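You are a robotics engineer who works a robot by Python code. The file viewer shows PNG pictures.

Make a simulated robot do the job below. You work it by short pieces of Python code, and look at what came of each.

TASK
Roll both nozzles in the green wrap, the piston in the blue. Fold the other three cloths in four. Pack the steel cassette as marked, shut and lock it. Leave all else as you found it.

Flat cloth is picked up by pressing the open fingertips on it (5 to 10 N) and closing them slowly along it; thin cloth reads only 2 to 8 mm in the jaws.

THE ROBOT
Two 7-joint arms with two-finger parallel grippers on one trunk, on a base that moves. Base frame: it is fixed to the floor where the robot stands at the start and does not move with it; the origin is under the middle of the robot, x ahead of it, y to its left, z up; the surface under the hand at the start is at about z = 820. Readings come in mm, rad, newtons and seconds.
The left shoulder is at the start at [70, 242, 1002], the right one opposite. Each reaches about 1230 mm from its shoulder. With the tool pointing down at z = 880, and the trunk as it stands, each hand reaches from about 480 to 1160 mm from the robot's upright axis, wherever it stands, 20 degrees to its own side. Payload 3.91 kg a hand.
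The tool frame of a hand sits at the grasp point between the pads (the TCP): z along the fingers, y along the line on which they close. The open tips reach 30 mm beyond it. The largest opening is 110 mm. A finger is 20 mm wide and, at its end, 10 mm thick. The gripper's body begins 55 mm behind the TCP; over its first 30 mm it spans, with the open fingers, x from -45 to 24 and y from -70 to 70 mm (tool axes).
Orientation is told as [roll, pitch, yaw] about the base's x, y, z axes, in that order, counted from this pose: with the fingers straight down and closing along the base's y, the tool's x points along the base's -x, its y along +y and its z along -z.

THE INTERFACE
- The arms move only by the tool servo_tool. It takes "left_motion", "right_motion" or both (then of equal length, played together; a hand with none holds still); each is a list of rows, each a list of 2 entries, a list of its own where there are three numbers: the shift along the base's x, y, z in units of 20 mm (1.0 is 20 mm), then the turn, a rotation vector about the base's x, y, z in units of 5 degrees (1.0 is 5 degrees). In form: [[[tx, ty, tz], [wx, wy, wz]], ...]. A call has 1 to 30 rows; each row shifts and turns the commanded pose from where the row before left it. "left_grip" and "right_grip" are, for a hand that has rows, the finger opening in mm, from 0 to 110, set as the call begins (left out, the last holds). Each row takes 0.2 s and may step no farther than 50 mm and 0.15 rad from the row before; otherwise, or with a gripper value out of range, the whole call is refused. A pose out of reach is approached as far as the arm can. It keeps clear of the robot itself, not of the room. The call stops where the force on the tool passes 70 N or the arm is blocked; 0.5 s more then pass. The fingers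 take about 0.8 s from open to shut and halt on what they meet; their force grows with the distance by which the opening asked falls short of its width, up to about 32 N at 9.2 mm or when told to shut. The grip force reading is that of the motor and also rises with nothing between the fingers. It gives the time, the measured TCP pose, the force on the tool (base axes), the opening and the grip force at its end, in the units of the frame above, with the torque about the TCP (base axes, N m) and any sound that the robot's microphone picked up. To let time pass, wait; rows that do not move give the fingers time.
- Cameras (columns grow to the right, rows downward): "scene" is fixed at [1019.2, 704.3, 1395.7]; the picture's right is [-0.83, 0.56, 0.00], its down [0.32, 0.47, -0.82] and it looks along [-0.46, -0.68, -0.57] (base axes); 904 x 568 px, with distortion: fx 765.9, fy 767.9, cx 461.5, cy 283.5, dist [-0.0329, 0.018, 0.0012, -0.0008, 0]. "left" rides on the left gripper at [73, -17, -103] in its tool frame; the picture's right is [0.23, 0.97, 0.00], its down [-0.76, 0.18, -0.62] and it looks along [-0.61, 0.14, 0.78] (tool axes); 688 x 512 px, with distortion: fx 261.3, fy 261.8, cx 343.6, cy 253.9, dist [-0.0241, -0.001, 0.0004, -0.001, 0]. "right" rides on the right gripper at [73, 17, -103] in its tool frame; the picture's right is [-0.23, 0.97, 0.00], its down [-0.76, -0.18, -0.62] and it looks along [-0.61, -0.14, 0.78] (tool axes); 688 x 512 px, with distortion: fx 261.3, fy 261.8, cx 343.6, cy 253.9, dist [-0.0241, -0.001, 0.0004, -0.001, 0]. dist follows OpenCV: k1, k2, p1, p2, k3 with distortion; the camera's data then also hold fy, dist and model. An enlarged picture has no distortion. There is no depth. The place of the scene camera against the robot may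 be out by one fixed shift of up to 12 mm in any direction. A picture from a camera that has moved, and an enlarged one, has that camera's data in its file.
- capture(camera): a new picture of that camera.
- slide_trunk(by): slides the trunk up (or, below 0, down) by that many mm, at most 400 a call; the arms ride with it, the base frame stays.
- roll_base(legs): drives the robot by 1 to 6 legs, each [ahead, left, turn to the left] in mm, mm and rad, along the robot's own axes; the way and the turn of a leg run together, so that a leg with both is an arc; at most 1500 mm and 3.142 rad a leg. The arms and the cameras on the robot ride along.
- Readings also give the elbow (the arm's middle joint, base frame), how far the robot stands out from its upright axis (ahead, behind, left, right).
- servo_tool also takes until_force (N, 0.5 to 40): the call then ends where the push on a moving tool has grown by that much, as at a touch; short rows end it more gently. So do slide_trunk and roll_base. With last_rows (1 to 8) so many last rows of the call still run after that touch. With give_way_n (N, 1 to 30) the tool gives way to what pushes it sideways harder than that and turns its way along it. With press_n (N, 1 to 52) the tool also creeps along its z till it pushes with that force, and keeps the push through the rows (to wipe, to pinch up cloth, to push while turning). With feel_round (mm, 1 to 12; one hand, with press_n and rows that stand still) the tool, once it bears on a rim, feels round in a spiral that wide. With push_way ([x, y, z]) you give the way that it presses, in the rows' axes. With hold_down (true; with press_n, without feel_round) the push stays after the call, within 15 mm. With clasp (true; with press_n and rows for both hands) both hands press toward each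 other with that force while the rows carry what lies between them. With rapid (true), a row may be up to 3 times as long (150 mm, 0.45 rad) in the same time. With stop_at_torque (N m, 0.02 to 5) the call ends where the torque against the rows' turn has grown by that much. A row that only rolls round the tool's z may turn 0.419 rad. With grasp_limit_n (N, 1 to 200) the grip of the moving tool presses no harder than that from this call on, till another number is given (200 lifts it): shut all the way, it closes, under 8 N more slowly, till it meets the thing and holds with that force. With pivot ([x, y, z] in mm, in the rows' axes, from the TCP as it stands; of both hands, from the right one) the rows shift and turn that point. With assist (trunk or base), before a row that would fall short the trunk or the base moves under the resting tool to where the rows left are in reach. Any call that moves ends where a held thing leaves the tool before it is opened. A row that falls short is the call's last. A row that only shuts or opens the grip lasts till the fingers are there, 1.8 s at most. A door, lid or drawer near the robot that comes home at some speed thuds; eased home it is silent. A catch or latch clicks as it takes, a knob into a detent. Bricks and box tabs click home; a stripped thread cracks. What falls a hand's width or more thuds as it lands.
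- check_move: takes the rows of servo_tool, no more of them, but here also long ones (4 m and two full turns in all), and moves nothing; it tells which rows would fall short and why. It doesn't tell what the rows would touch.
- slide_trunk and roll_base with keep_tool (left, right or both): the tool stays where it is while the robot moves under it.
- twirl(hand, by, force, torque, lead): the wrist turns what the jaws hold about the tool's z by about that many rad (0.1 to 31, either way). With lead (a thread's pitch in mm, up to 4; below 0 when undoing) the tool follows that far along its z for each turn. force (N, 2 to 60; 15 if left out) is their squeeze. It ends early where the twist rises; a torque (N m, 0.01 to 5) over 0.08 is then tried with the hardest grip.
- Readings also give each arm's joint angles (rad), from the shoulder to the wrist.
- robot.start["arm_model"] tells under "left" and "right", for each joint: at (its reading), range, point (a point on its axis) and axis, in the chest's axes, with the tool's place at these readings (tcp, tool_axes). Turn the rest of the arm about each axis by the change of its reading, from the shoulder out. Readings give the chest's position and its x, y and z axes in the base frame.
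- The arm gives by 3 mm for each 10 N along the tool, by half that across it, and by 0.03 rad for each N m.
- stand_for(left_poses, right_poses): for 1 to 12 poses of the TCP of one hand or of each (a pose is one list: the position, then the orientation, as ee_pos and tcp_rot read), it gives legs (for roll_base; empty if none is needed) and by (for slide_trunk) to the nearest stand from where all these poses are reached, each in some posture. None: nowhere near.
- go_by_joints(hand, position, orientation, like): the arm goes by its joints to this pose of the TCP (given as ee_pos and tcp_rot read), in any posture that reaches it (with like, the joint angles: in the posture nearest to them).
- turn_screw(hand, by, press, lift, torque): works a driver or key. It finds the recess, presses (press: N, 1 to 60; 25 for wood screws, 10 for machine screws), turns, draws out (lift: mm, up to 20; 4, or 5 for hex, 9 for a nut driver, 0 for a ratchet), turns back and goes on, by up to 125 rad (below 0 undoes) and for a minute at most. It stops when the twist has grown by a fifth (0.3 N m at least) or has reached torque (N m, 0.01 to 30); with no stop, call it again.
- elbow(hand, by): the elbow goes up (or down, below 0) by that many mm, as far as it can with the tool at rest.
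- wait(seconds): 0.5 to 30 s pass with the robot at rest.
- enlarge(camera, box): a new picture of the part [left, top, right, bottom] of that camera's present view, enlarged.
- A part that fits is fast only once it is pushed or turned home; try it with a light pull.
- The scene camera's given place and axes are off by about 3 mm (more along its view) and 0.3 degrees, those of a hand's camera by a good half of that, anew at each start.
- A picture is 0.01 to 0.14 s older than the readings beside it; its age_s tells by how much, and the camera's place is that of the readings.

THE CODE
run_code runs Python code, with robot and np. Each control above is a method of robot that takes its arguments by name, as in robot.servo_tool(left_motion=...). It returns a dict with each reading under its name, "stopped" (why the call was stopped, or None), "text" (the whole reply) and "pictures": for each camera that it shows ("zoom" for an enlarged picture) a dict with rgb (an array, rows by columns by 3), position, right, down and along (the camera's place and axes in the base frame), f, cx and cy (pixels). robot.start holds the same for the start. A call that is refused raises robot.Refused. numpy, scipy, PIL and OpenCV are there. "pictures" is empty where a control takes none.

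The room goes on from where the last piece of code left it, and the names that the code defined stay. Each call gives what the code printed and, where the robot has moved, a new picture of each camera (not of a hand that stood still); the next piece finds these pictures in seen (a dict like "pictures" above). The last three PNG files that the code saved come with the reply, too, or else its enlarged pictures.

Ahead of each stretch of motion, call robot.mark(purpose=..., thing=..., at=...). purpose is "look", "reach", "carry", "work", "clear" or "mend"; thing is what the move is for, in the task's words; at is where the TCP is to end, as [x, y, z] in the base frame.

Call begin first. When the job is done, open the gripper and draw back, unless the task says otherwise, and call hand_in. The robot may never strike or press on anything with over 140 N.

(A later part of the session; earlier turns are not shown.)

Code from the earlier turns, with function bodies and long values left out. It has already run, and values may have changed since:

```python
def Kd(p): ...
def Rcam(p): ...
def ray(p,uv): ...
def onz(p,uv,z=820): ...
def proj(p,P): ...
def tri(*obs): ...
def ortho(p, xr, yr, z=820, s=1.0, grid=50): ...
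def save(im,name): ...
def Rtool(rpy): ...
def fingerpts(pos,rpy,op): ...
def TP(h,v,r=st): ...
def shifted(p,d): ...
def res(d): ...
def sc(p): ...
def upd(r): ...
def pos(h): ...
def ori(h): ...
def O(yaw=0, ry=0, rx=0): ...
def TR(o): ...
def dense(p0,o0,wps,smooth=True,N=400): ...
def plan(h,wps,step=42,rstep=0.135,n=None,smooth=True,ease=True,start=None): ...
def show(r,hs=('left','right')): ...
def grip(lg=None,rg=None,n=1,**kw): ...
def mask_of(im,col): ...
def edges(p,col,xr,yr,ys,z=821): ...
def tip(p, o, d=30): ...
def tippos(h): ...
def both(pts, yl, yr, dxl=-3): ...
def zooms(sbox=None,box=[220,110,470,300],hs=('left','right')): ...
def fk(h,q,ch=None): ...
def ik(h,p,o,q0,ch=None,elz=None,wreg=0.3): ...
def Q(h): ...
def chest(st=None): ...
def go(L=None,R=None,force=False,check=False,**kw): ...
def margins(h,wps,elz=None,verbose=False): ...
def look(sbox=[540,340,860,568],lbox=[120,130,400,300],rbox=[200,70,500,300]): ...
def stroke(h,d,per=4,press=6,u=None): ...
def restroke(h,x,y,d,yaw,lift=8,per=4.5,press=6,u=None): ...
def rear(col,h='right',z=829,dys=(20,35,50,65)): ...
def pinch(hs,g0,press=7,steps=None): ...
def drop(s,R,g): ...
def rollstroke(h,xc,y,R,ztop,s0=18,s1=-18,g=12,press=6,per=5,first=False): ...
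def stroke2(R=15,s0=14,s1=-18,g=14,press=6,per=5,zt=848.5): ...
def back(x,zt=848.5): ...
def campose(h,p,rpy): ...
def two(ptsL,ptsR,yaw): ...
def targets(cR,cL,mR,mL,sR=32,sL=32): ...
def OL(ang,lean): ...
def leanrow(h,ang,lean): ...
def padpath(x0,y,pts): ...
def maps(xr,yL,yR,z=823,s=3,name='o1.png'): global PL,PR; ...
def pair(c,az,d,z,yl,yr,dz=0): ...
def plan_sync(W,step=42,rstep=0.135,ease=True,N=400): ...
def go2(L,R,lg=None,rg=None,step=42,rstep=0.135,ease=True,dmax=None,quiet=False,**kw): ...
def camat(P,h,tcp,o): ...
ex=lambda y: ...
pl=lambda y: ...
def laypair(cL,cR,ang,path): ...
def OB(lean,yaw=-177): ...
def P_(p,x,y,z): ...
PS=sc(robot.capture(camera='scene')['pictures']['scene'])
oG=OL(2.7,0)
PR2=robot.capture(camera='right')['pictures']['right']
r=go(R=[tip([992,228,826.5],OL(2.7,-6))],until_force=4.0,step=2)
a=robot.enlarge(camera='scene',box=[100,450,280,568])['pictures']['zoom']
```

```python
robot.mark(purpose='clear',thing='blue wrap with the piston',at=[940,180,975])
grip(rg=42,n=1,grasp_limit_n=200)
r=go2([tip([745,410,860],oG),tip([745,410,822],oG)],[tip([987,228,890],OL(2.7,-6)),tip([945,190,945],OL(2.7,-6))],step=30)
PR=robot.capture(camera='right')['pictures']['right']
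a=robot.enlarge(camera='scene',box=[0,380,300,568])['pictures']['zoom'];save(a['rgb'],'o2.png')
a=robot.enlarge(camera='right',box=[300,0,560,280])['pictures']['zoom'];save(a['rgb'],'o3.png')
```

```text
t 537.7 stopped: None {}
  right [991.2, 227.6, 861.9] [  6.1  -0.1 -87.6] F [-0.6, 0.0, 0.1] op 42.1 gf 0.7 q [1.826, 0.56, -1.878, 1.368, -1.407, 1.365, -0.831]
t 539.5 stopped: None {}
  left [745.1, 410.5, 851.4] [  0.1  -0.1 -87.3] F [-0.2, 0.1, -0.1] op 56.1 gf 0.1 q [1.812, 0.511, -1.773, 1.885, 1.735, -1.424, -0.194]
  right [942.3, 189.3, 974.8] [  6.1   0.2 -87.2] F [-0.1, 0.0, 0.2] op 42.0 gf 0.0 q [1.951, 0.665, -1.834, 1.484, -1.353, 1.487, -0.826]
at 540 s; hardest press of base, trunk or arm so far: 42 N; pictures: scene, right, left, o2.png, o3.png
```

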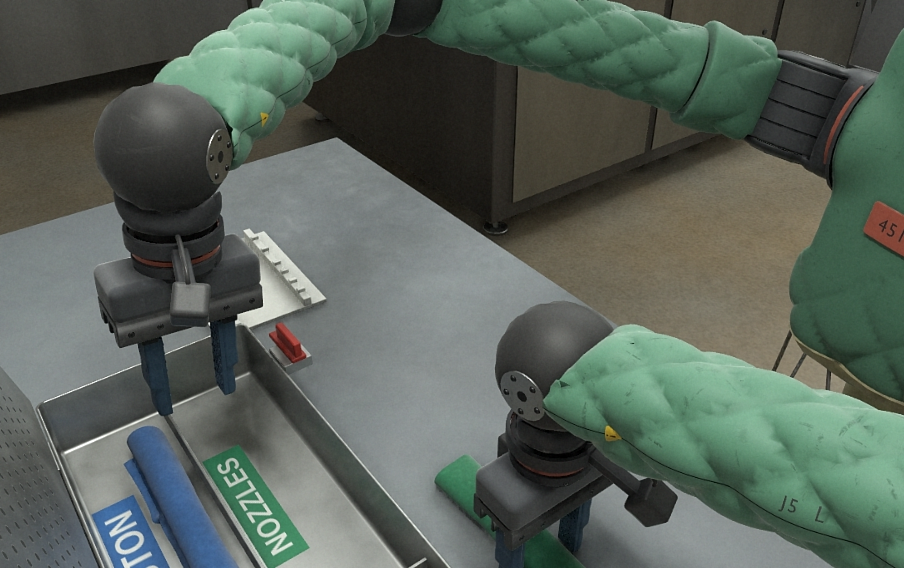

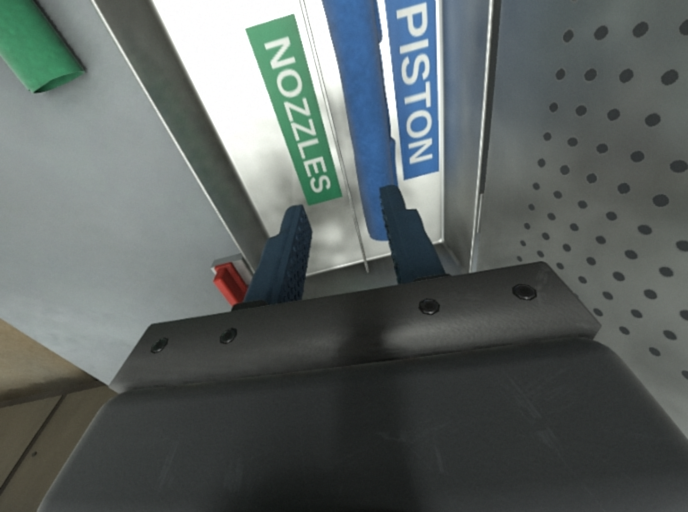

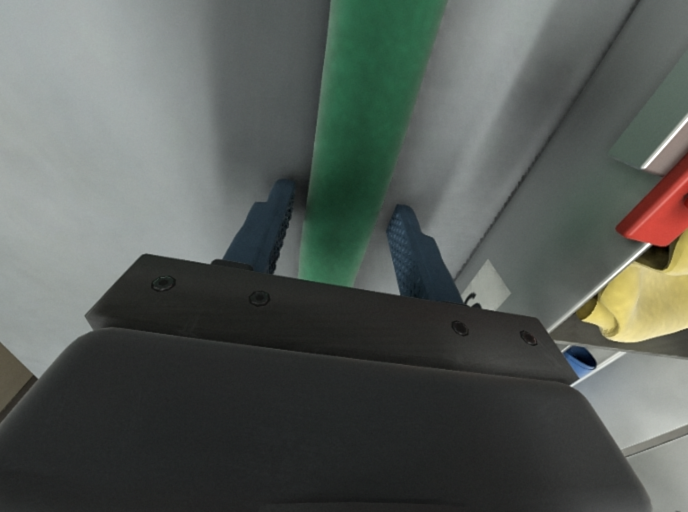

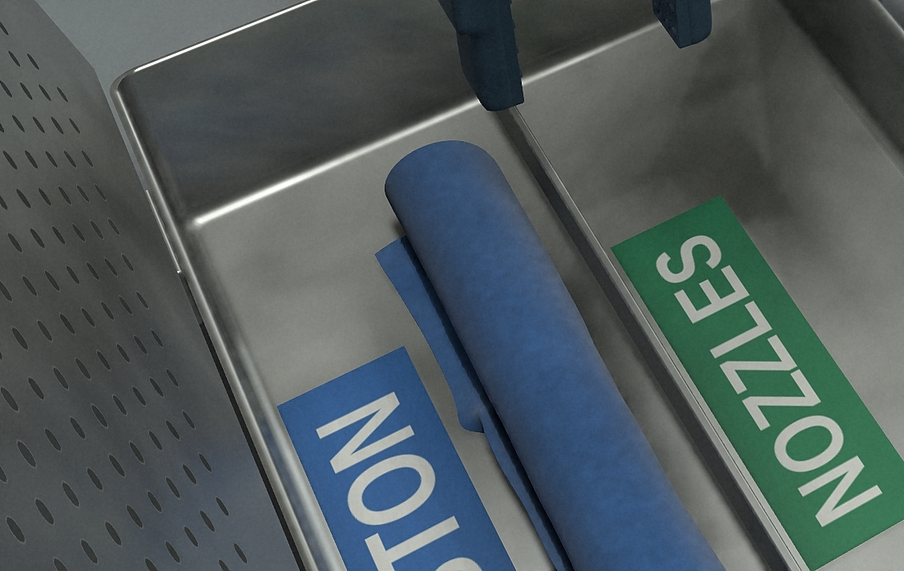

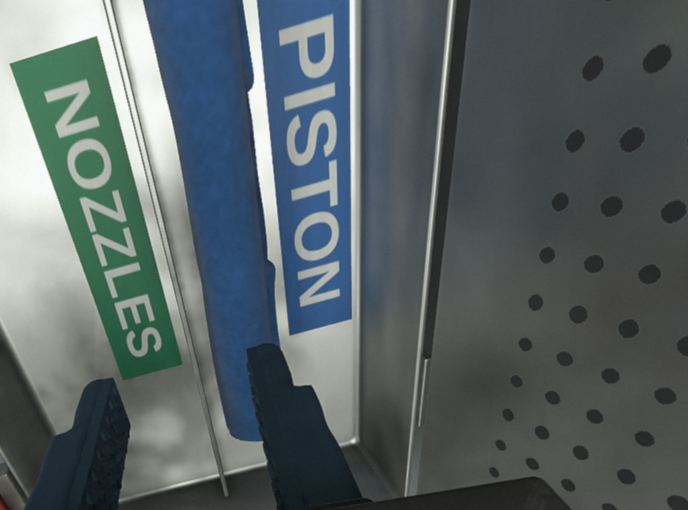

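```python
robot.mark(purpose='carry',thing='green wrap with the nozzles',at=[895,213,856])
r=grip(lg=0,n=1,grasp_limit_n=18)
assert r['left_opening']>24
L=[tip([745,400,900],oG),tip([775,340,962],oG),tip([870,245,960],oG),tip([908,213,885],oG)]
R=[tip([870,140,965],OL(2.7,-5)),tip([770,90,975],O(-88,-3)),tip([690,50,975],O(-90)),tip([640,30,965],O(-90))]
r=go2(L,R,step=34);print(r['left_wrist_torque'])
a=robot.enlarge(camera='scene',box=[100,340,420,568])['pictures']['zoom'];save(a['rgb'],'o2.png')
```

```text
t 541.4 stopped: None {}
  left [745.0, 409.5, 851.8] [  0.    0.1 -87.3] F [0.1, -0.2, 1.7] op 31.8 gf 16.0 q [1.812, 0.51, -1.772, 1.883, 1.737, -1.428, -0.194]
t 545.4 stopped: None {}
  left [907.7, 214.1, 915.1] [  0.    0.1 -87.3] F [0.1, 0.3, -2.5] op 31.6 gf 15.6 q [1.803, 0.056, -1.721, 1.178, 1.831, -1.529, -0.435]
  right [639.8, 29.5, 995.3] [ -0.1   0.  -89.9] F [-0.4, -0.3, 0.0] op 42.0 gf 0.0 q [2.149, 1.229, -1.833, 2.14, -1.267, 1.707, -0.656]
[-0.04, 0.03, -0.01]
at 545 s; hardest press of base, trunk or arm so far: 42 N; pictures: scene, right, left, o2.png
```

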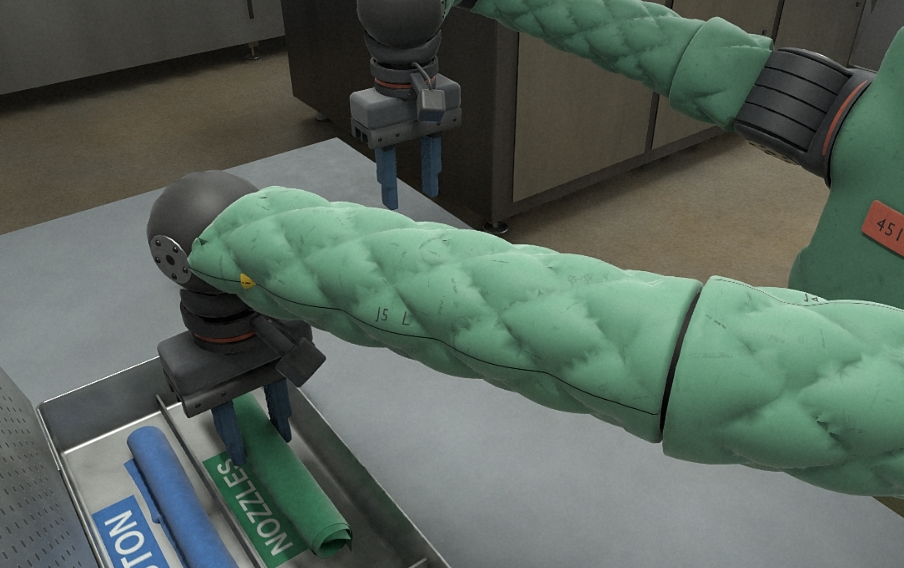

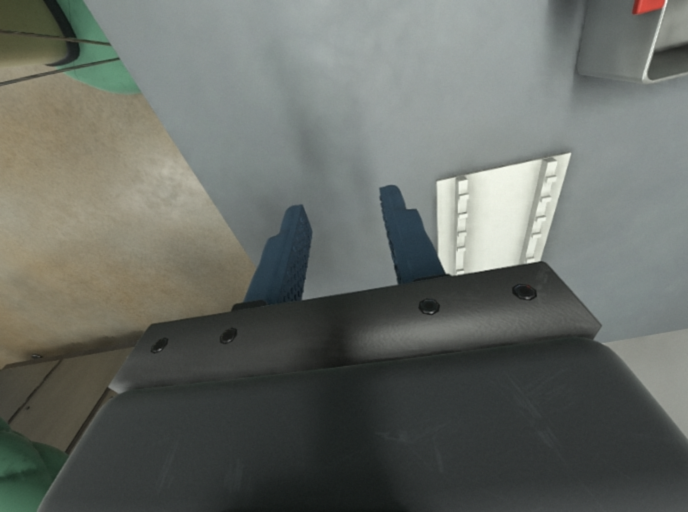

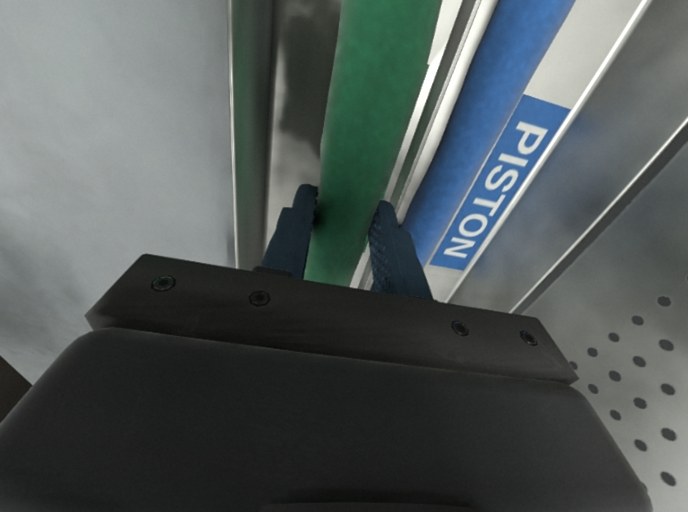

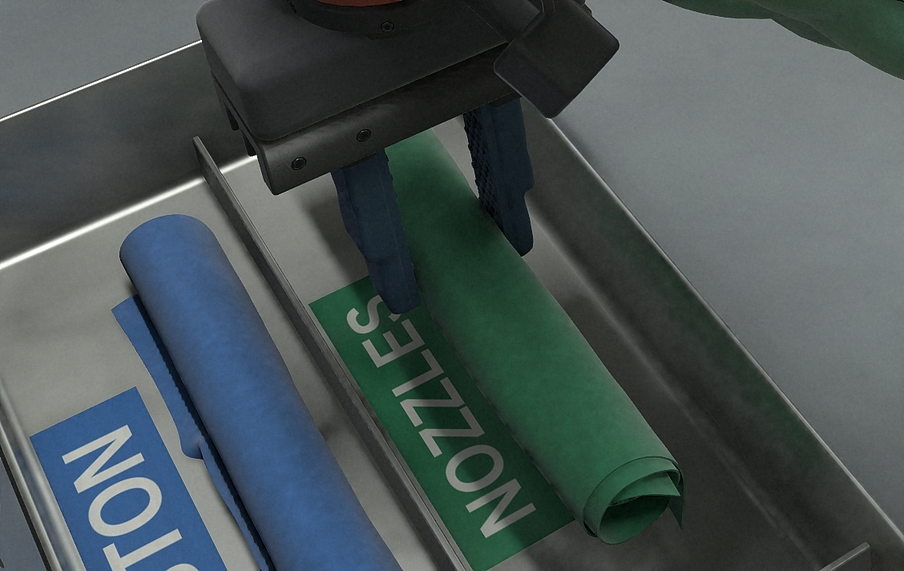

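```python
r=go(L=[tip([917,213,852],oG),tip([902,213,833],oG)],step=14,quiet=True)
r=go(L=[tip([899,213,823],oG)],until_force=3.0,step=3)
a=robot.enlarge(camera='scene',box=[130,400,400,568])['pictures']['zoom'];save(a['rgb'],'o2.png')
```

```text
t 548.3 stopped: stopped in row 5 (left hand): the force on the tool changed by as much as was asked; the commanded pose now lies on the row's line, as far along as the tool got {}
  left [900.8, 213.3, 858.8] [ -0.2  -0.1 -87.3] F [-0.3, 0.3, -0.9] op 31.6 gf 15.5 q [1.752, 0.065, -1.747, 1.216, 1.796, -1.473, -0.41]
at 548 s; hardest press of base, trunk or arm so far: 42 N; pictures: scene, left, o2.png
```

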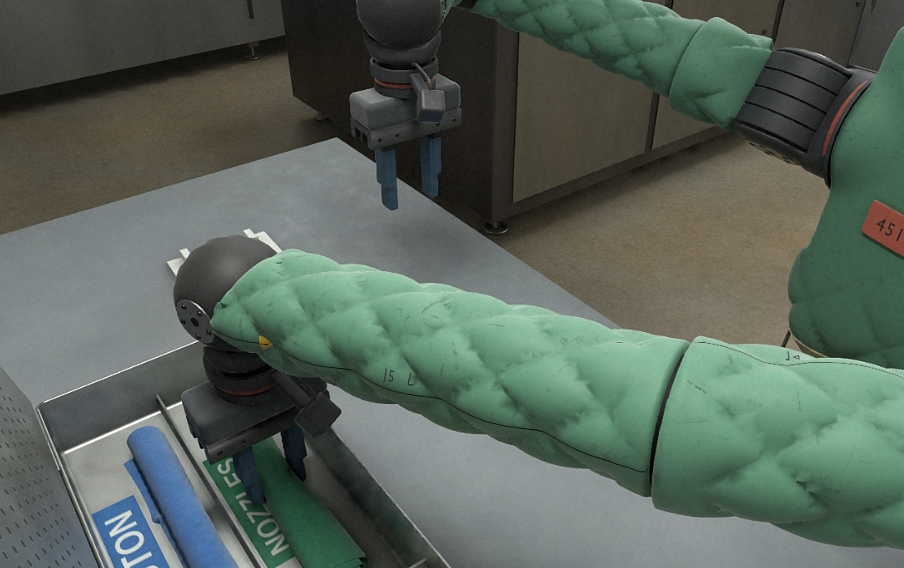

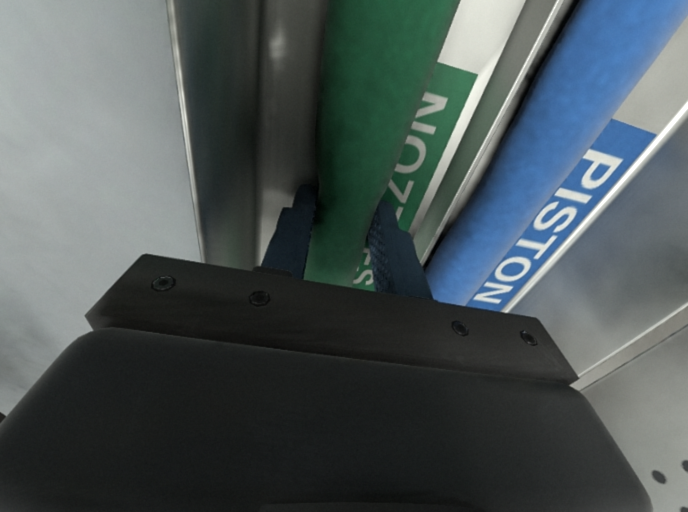

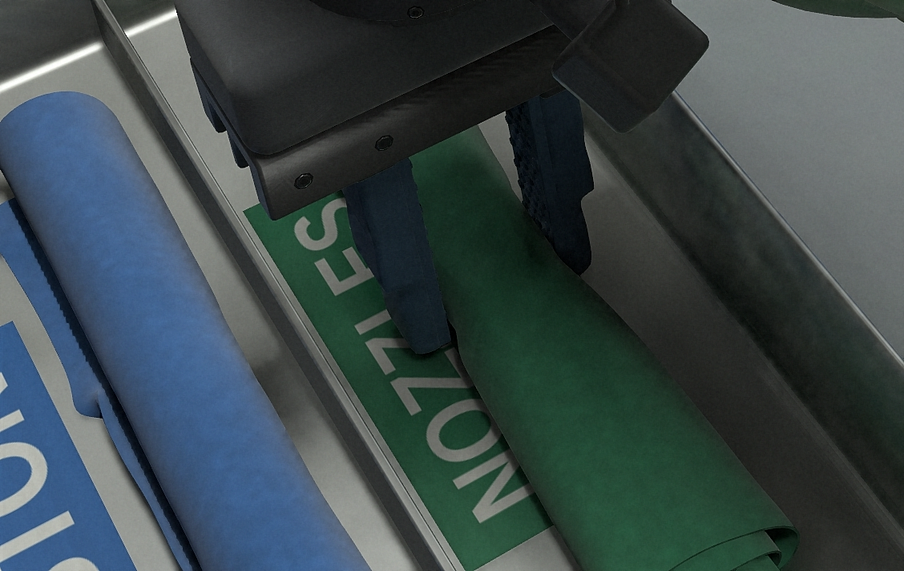

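```python
robot.mark(purpose='clear',thing='green wrap with the nozzles',at=[898,260,960])
grip(lg=45,n=1,grasp_limit_n=200)
r=go(L=[tip([900,213,880],oG),tip([896,260,935],oG),tip([880,420,940],O(-82)),tip([872,497,925],O(-76))],lg=45)
PL=robot.capture(camera='left')['pictures']['left']
save(ortho(PL,(810,1050),(360,620),z=850,s=3,grid=20),'o1.png')
a=robot.enlarge(camera='scene',box=[80,380,400,568])['pictures']['zoom'];save(a['rgb'],'o2.png')
ZB=robot.enlarge(camera='left',box=[280,60,580,290])['pictures']['zoom'];save(ZB['rgb'],'o3.png')
```

```text
t 548.9 stopped: None {}
  left [900.8, 213.2, 859.2] [  0.2  -0.4 -87.3] F [0.1, 0.4, -0.1] op 44.7 gf 0.0 q [1.752, 0.066, -1.747, 1.22, 1.791, -1.466, -0.407]
t 551.7 stopped: None {}
  left [871.1, 496.4, 954.3] [ -0.1   0.5 -76. ] F [0.1, 0.2, 0.5] op 44.7 gf 0.0 q [1.878, 0.545, -1.733, 1.581, 1.826, -1.571, -0.323]
at 552 s; hardest press of base, trunk or arm so far: 42 N; pictures: scene, left, o1.png, o2.png, o3.png
```

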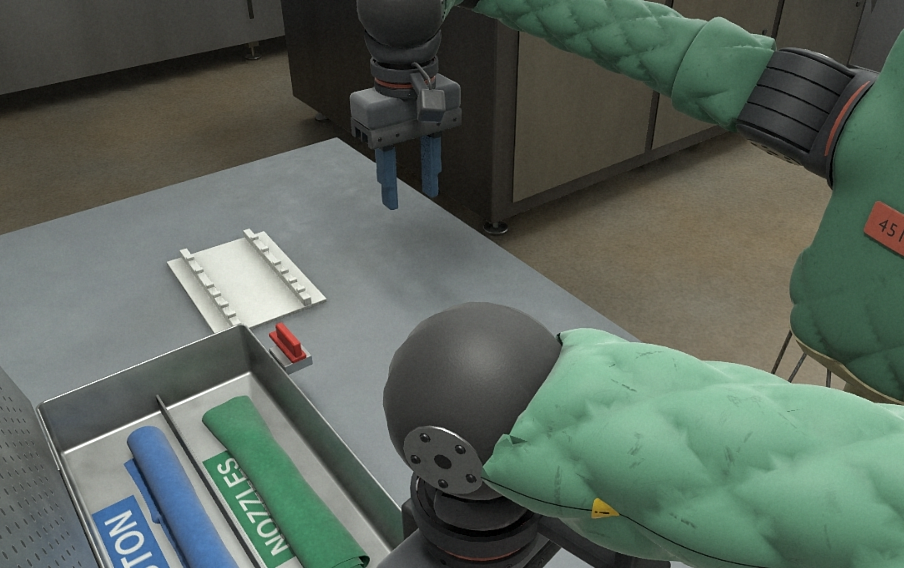

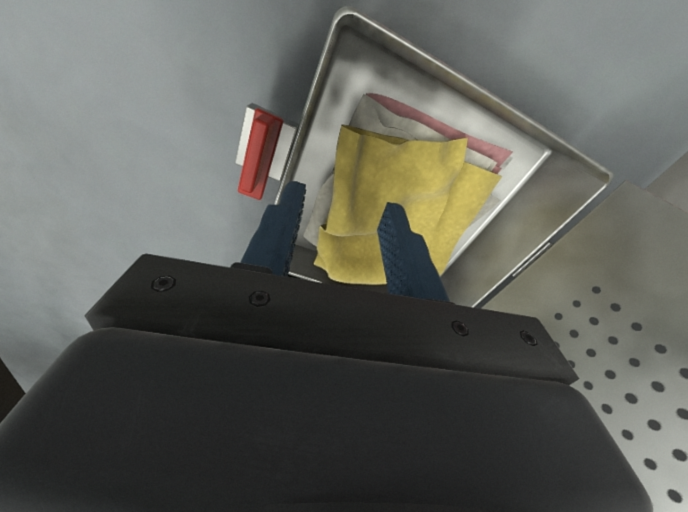

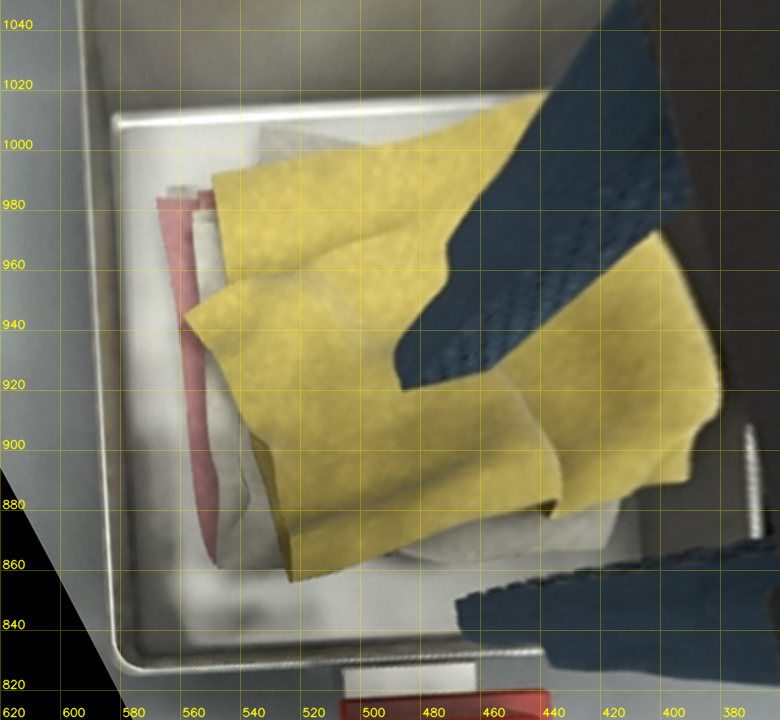

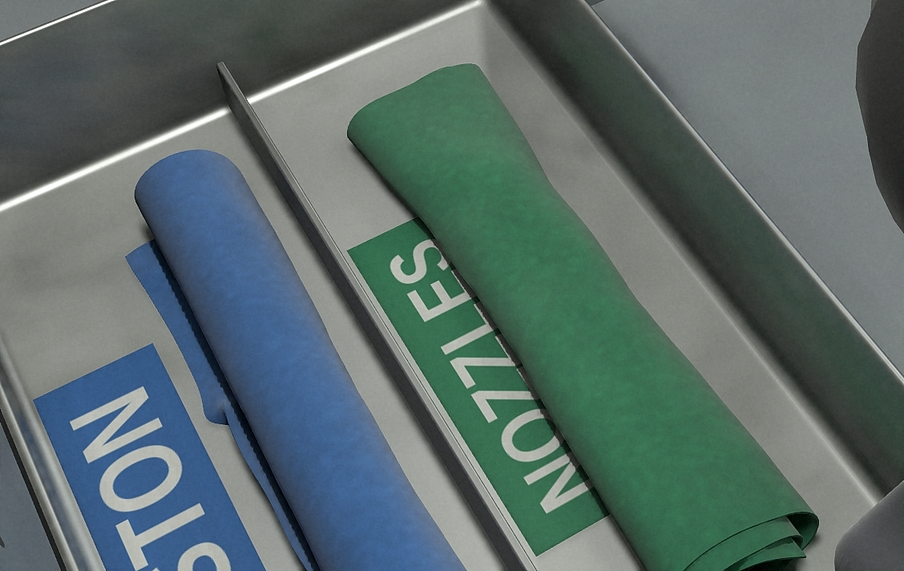

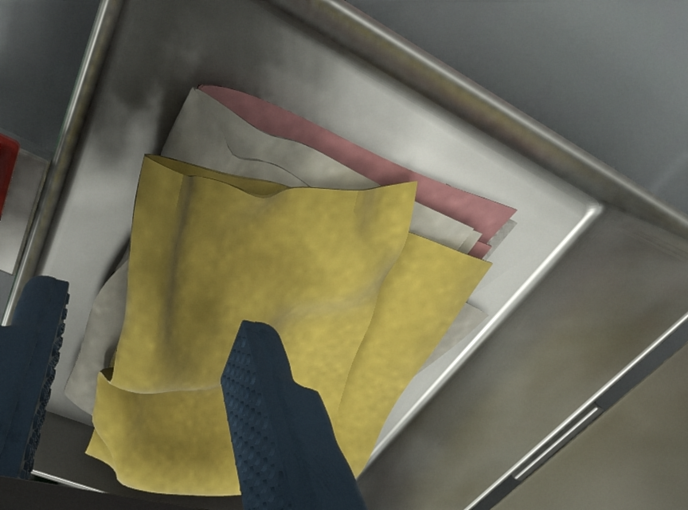

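```python
o=O(-78)
robot.mark(purpose='mend',thing='yellow cloth',at=[881,516,876])
go(L=[tip([880,516,885],o),tip([880,516,846],o)],lg=32,step=20)
for g in (22,12): grip(lg=g,n=1)
r=grip(lg=0,n=1)
a=robot.enlarge(camera='left',box=[240,60,560,300])['pictures']['zoom'];save(a['rgb'],'o3.png')
if r['left_opening']>1.2: r=go(L=[tip([884,505,885],o)],step=15)
a=robot.enlarge(camera='left',box=[240,60,560,300])['pictures']['zoom'];save(a['rgb'],'o2.png')
```

```text
t 553.5 stopped: None {}
  left [880.0, 516.5, 876.2] [  0.1  -0.4 -77.8] F [0.2, 0.5, 0.5] op 31.6 gf 0.1 q [1.798, 0.578, -1.765, 1.6, 1.752, -1.484, -0.372]
t 554.1 stopped: None {}
  left [880.3, 516.2, 876.7] [  0.   -0.3 -77.8] F [0.2, 0.4, 0.1] op 21.8 gf 0.2 q [1.798, 0.578, -1.765, 1.599, 1.754, -1.485, -0.372]
t 554.7 stopped: None {}
  left [879.7, 516.4, 876.4] [  0.   -0.3 -77.8] F [0.6, 0.7, 0.1] op 11.9 gf 0.7 q [1.798, 0.578, -1.765, 1.6, 1.754, -1.487, -0.372]
t 555.9 stopped: None {}
  left [880.4, 516.1, 876.9] [ -0.1  -0.1 -77.8] F [-0.1, 0.2, 0.4] op 4.2 gf 31.6 q [1.798, 0.574, -1.765, 1.597, 1.756, -1.491, -0.374]
t 557.1 stopped: None {}
  left [884.1, 505.7, 914.3] [ -0.1  -0.1 -77.9] F [0.1, 0.2, -0.3] op 4.1 gf 31.9 q [1.834, 0.553, -1.747, 1.569, 1.789, -1.527, -0.377]
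at 557 s; hardest press of base, trunk or arm so far: 42 N; pictures: scene, left, o3.png, o2.png
```

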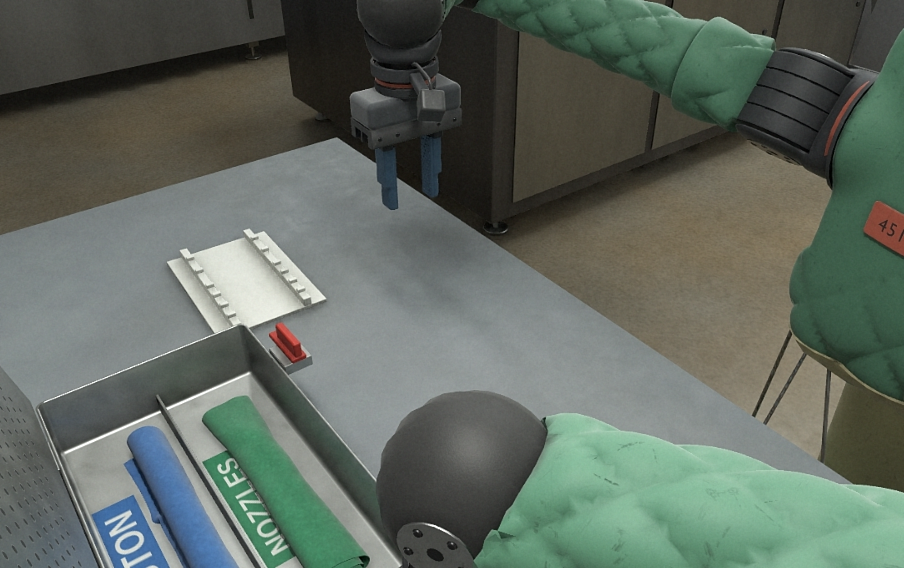

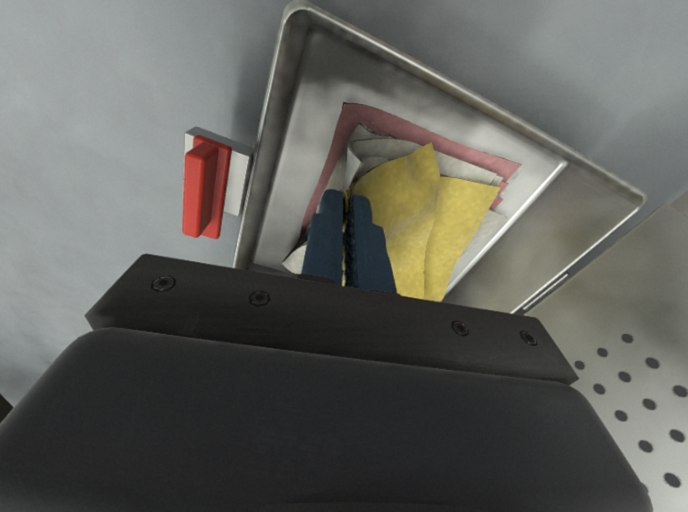

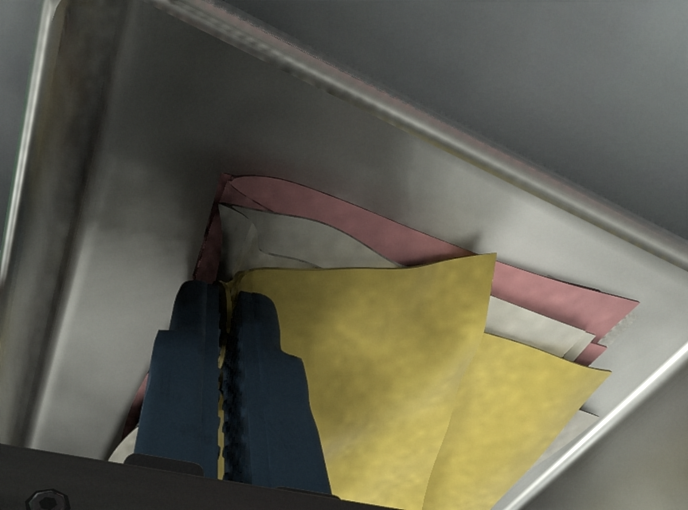

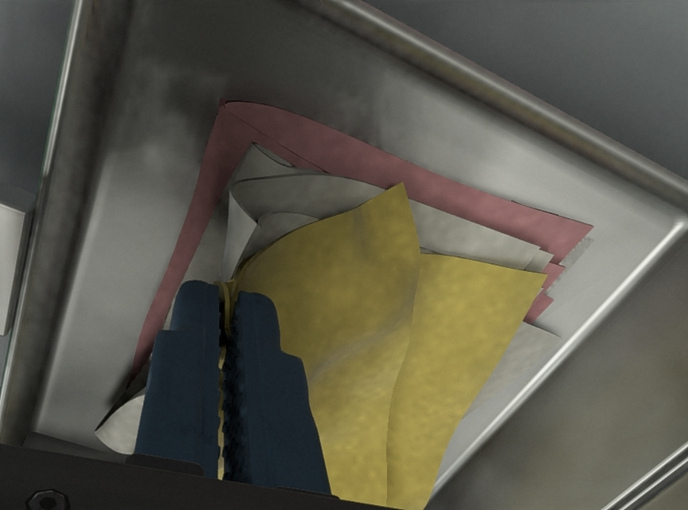

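```python
robot.mark(purpose='mend',thing='white cloth',at=[872,516,893])
go(L=[tip([873,516,852],o)],step=14,quiet=True)
grip(lg=22,n=1)
r=go(L=[tip([873,516,863],o)],step=8)
a=robot.enlarge(camera='left',box=[240,60,560,300])['pictures']['zoom'];save(a['rgb'],'o2.png')
a=robot.enlarge(camera='left',box=[290,130,410,290])['pictures']['zoom'];save(a['rgb'],'o3.png')
```

```text
t 559.1 stopped: None {}
  left [872.4, 516.0, 881.9] [  0.3   0.1 -78.3] F [0.5, 0.1, 0.1] op 22.3 gf 0.0 q [1.813, 0.581, -1.772, 1.62, 1.758, -1.489, -0.367]
t 560.0 stopped: None {}
  left [873.7, 516.0, 892.9] [ -0.1  -0.2 -77.8] F [0.3, 0.2, -0.1] op 22.3 gf 0.0 q [1.819, 0.581, -1.761, 1.611, 1.773, -1.503, -0.365]
at 560 s; hardest press of base, trunk or arm so far: 42 N; pictures: scene, left, o2.png, o3.png
```

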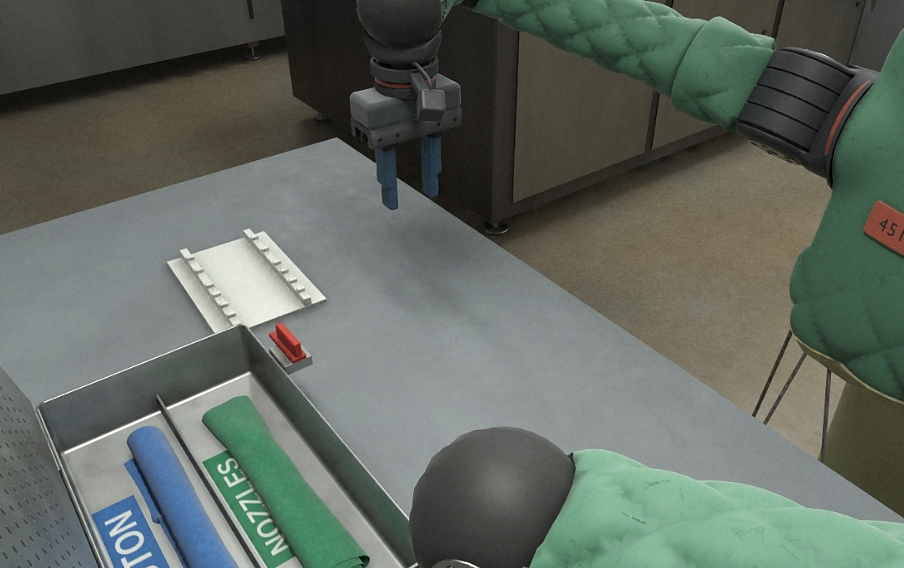

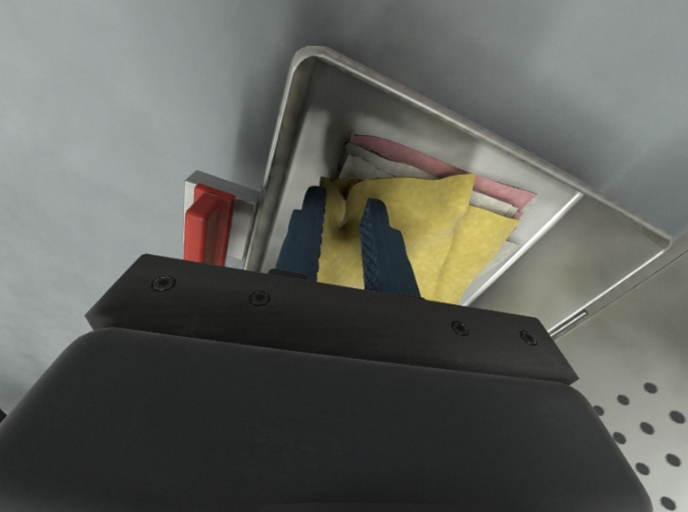

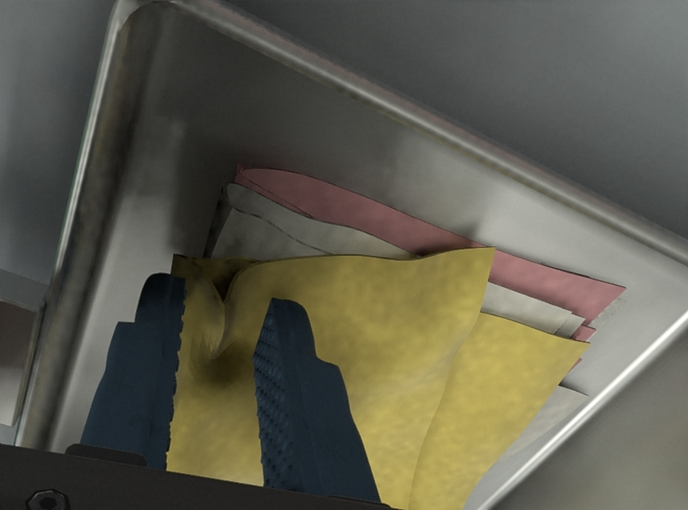

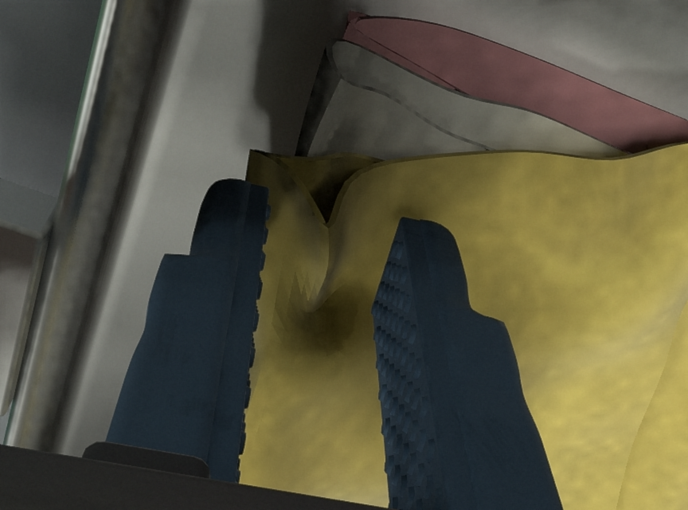

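```python
robot.mark(purpose='mend',thing='yellow cloth',at=[880,500,930])
go(L=[tip([873,516,860],o)],quiet=True)
r=grip(lg=0,n=1)
if r['left_opening']>1.2: r=go(L=[tip([880,500,900],o)],step=15)
a=robot.enlarge(camera='left',box=[240,60,560,300])['pictures']['zoom'];save(a['rgb'],'o2.png')
```

```text
t 561.3 stopped: None {}
  left [872.6, 515.9, 890.4] [  0.1   0.3 -78.3] F [0.6, 0.6, 0.3] op 2.0 gf 32.6 q [1.819, 0.581, -1.765, 1.616, 1.765, -1.504, -0.368]
t 562.4 stopped: None {}
  left [880.2, 500.1, 929.7] [  0.   -0.4 -77.8] F [0.4, 0.5, -0.1] op 2.0 gf 31.7 q [1.854, 0.548, -1.745, 1.573, 1.806, -1.534, -0.368]
at 562 s; hardest press of base, trunk or arm so far: 42 N; pictures: scene, left, o2.png
```

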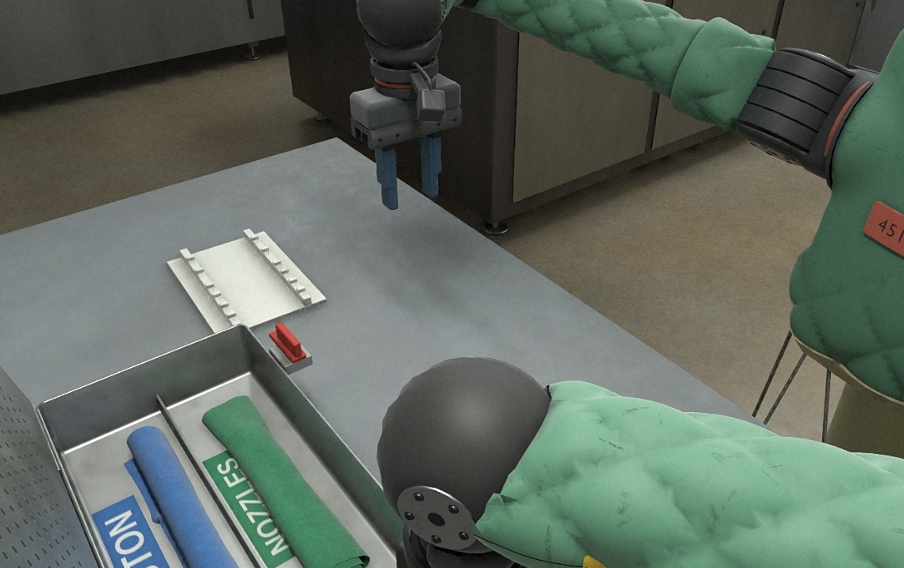

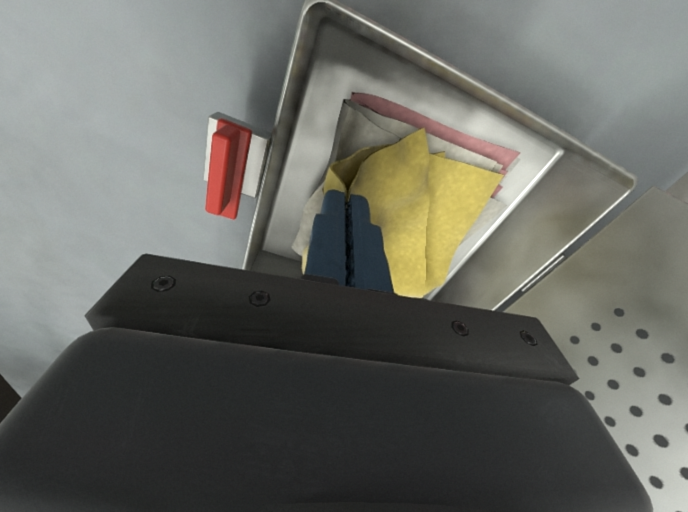

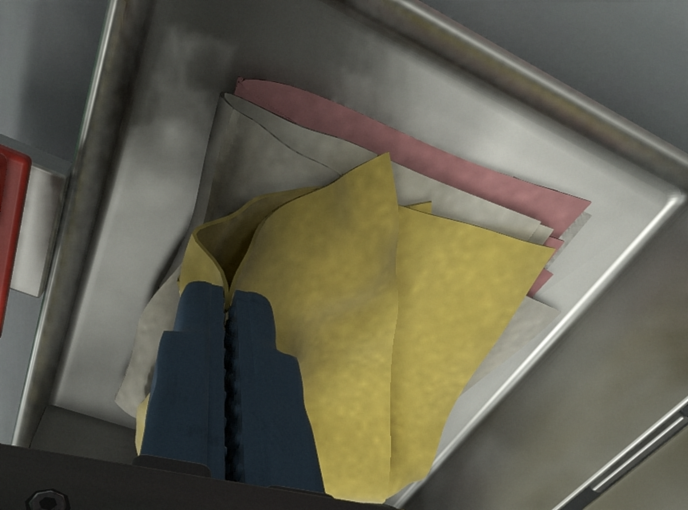

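```python
W=[tip([888,460,1030],O(-85)),tip([885,415,1170],O(-100)),tip([800,320,1225],O(-125)),tip([690,255,1195],O(-153))]
go(L=W,check=True)
robot.mark(purpose='mend',thing='yellow cloth',at=W[-1][0].round().tolist())
r=go(L=W,step=32)
a=robot.enlarge(camera='scene',box=[300,0,700,450])['pictures']['zoom'];save(a['rgb'],'o2.png')
```

```text
CHECK every row is in reach {'left': ((0.0, 6), 0.1, 1123)}
CHECK every row is in reach {'left': ((0.0, 6), 0.1, 1123)}
Traceback (most recent call last):
  File "code149", line 4, in <module>
    r=go(L=W,step=32)
  File "code21", line 24, in go
    if bad and not force: raise RuntimeError('gate')
                          ^^^^^^^^^^^^^^^^^^^^^^^^^^
RuntimeError: gate
at 562 s; hardest press of base, trunk or arm so far: 42 N; pictures: scene
```

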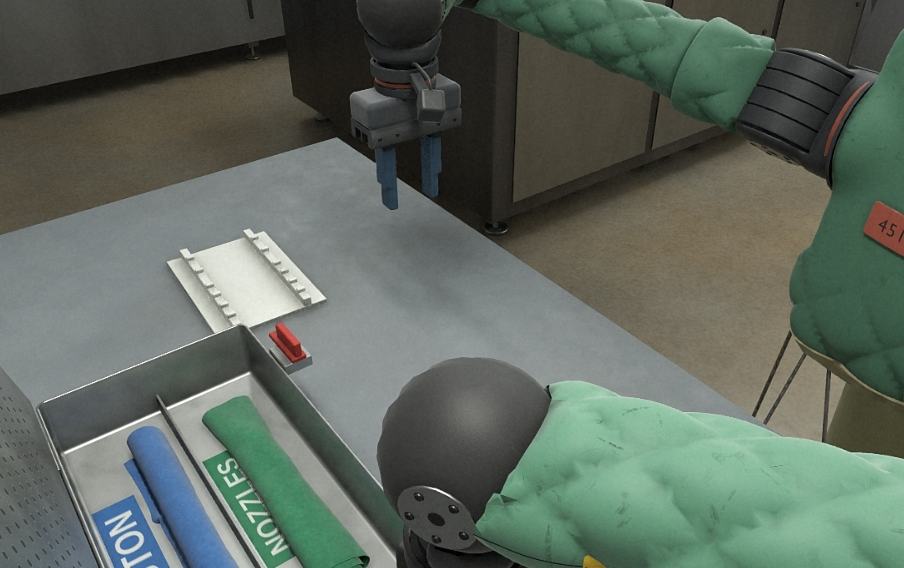

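```python
W=[tip([888,460,1030],O(-85,-10)),tip([885,415,1170],O(-100,-25)),tip([800,320,1225],O(-125,-32)),tip([690,255,1195],O(-153,-25))]
go(L=W,check=True)
robot.mark(purpose='mend',thing='yellow cloth',at=W[-1][0].round().tolist())
r=go(L=W,step=32)
a=robot.enlarge(camera='scene',box=[300,0,700,450])['pictures']['zoom'];save(a['rgb'],'o2.png')
```

```text
CHECK every row is in reach {'left': ((0.0, 6), 0.0, 1123)}
CHECK every row is in reach {'left': ((0.0, 6), 0.0, 1123)}
Traceback (most recent call last):
  File "code150", line 4, in <module>
    r=go(L=W,step=32)
  File "code21", line 24, in go
    if bad and not force: raise RuntimeError('gate')
                          ^^^^^^^^^^^^^^^^^^^^^^^^^^
RuntimeError: gate
at 562 s; hardest press of base, trunk or arm so far: 42 N; pictures: scene
```

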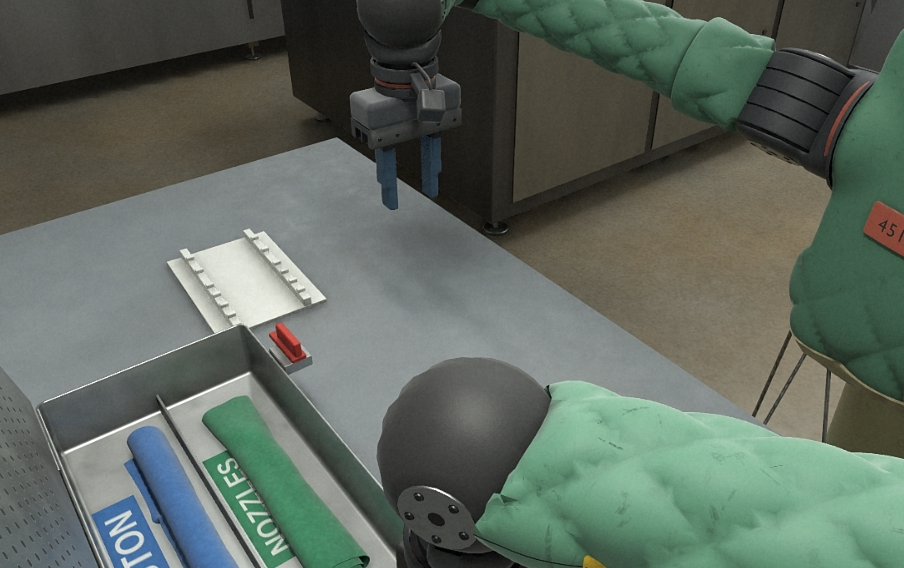

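```python
for ry,rx in [(-15,-25),(-20,-35),(-25,-25)]:
    W=[tip([888,460,1030],O(-85,ry*.4,rx*.4)),tip([885,415,1170],O(-100,ry*.85,rx*.85)),tip([800,320,1225],O(-125,ry,rx)),tip([690,255,1195],O(-153,ry,rx))]
    print(ry,rx,margins('left',W))
```

```text
-15 -25 ((0.3, 6), 0.0, 1122)
-20 -35 ((0.48, 6), 0.0, 1122)
-25 -25 ((0.31, 6), 0.0, 1122)
at 562 s; hardest press of base, trunk or arm so far: 42 N; pictures: none, as the robot has not moved
```

```python
ry,rx=-15,-25
W=[tip([888,460,1030],O(-85,ry*.4,rx*.4)),tip([885,415,1170],O(-100,ry*.85,rx*.85)),tip([800,320,1225],O(-125,ry,rx)),tip([690,255,1195],O(-153,ry,rx))]
robot.mark(purpose='mend',thing='yellow cloth',at=W[-1][0].round().tolist())
r=go(L=W,step=32)
a=robot.enlarge(camera='scene',box=[300,0,700,450])['pictures']['zoom'];save(a['rgb'],'o2.png')
```

```text
t 566.9 stopped: None {}
  left [682.4, 266.5, 1221.4] [  28.7    0.8 -149.3] F [-0.2, 0.5, -0.2] op 1.8 gf 31.7 q [2.04, 0.387, -1.353, 1.782, 1.855, -1.389, -1.117]
at 567 s; hardest press of base, trunk or arm so far: 42 N; pictures: scene, left, o2.png
```

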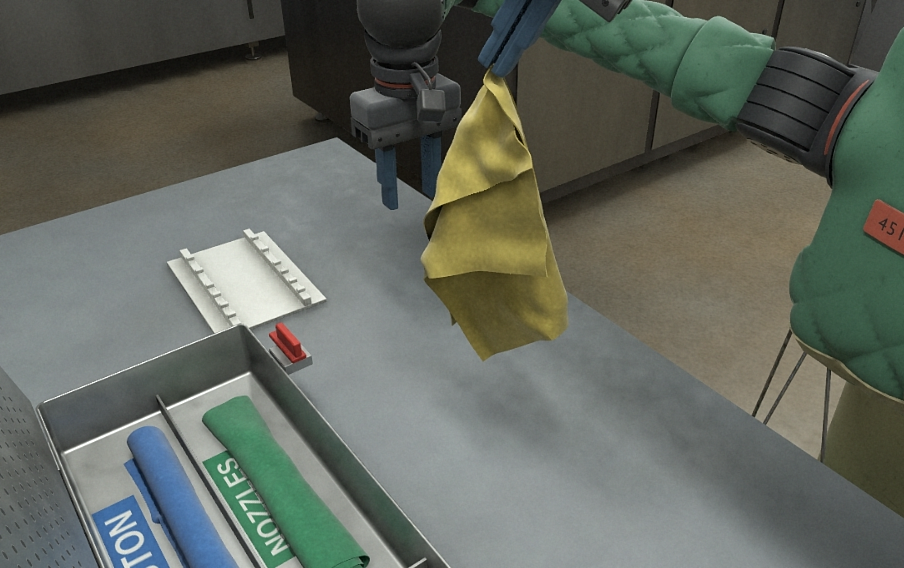

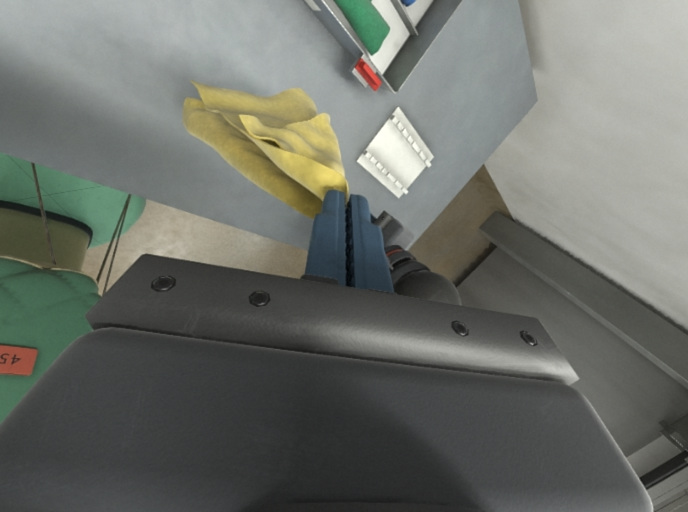

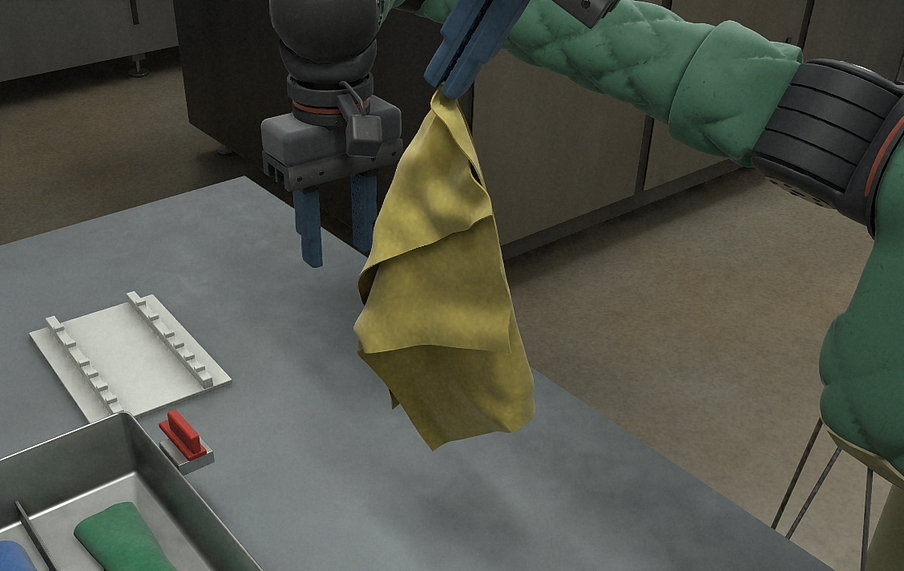

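```python
ZS=sc(robot.enlarge(camera='scene',box=[400,50,600,380])['pictures']['zoom'])
ZL=robot.enlarge(camera='left',box=[170,60,370,230])['pictures']['zoom']
PS=sc(robot.capture(camera='scene')['pictures']['scene']);PL=robot.capture(camera='left')['pictures']['left']
ZS2=sc(robot.enlarge(camera='scene',box=[410,190,590,370])['pictures']['zoom'])
```

```text
at 570 s; hardest press of base, trunk or arm so far: 42 N; pictures: 878_zoom.png, 879_zoom.png, 882_zoom.png
```

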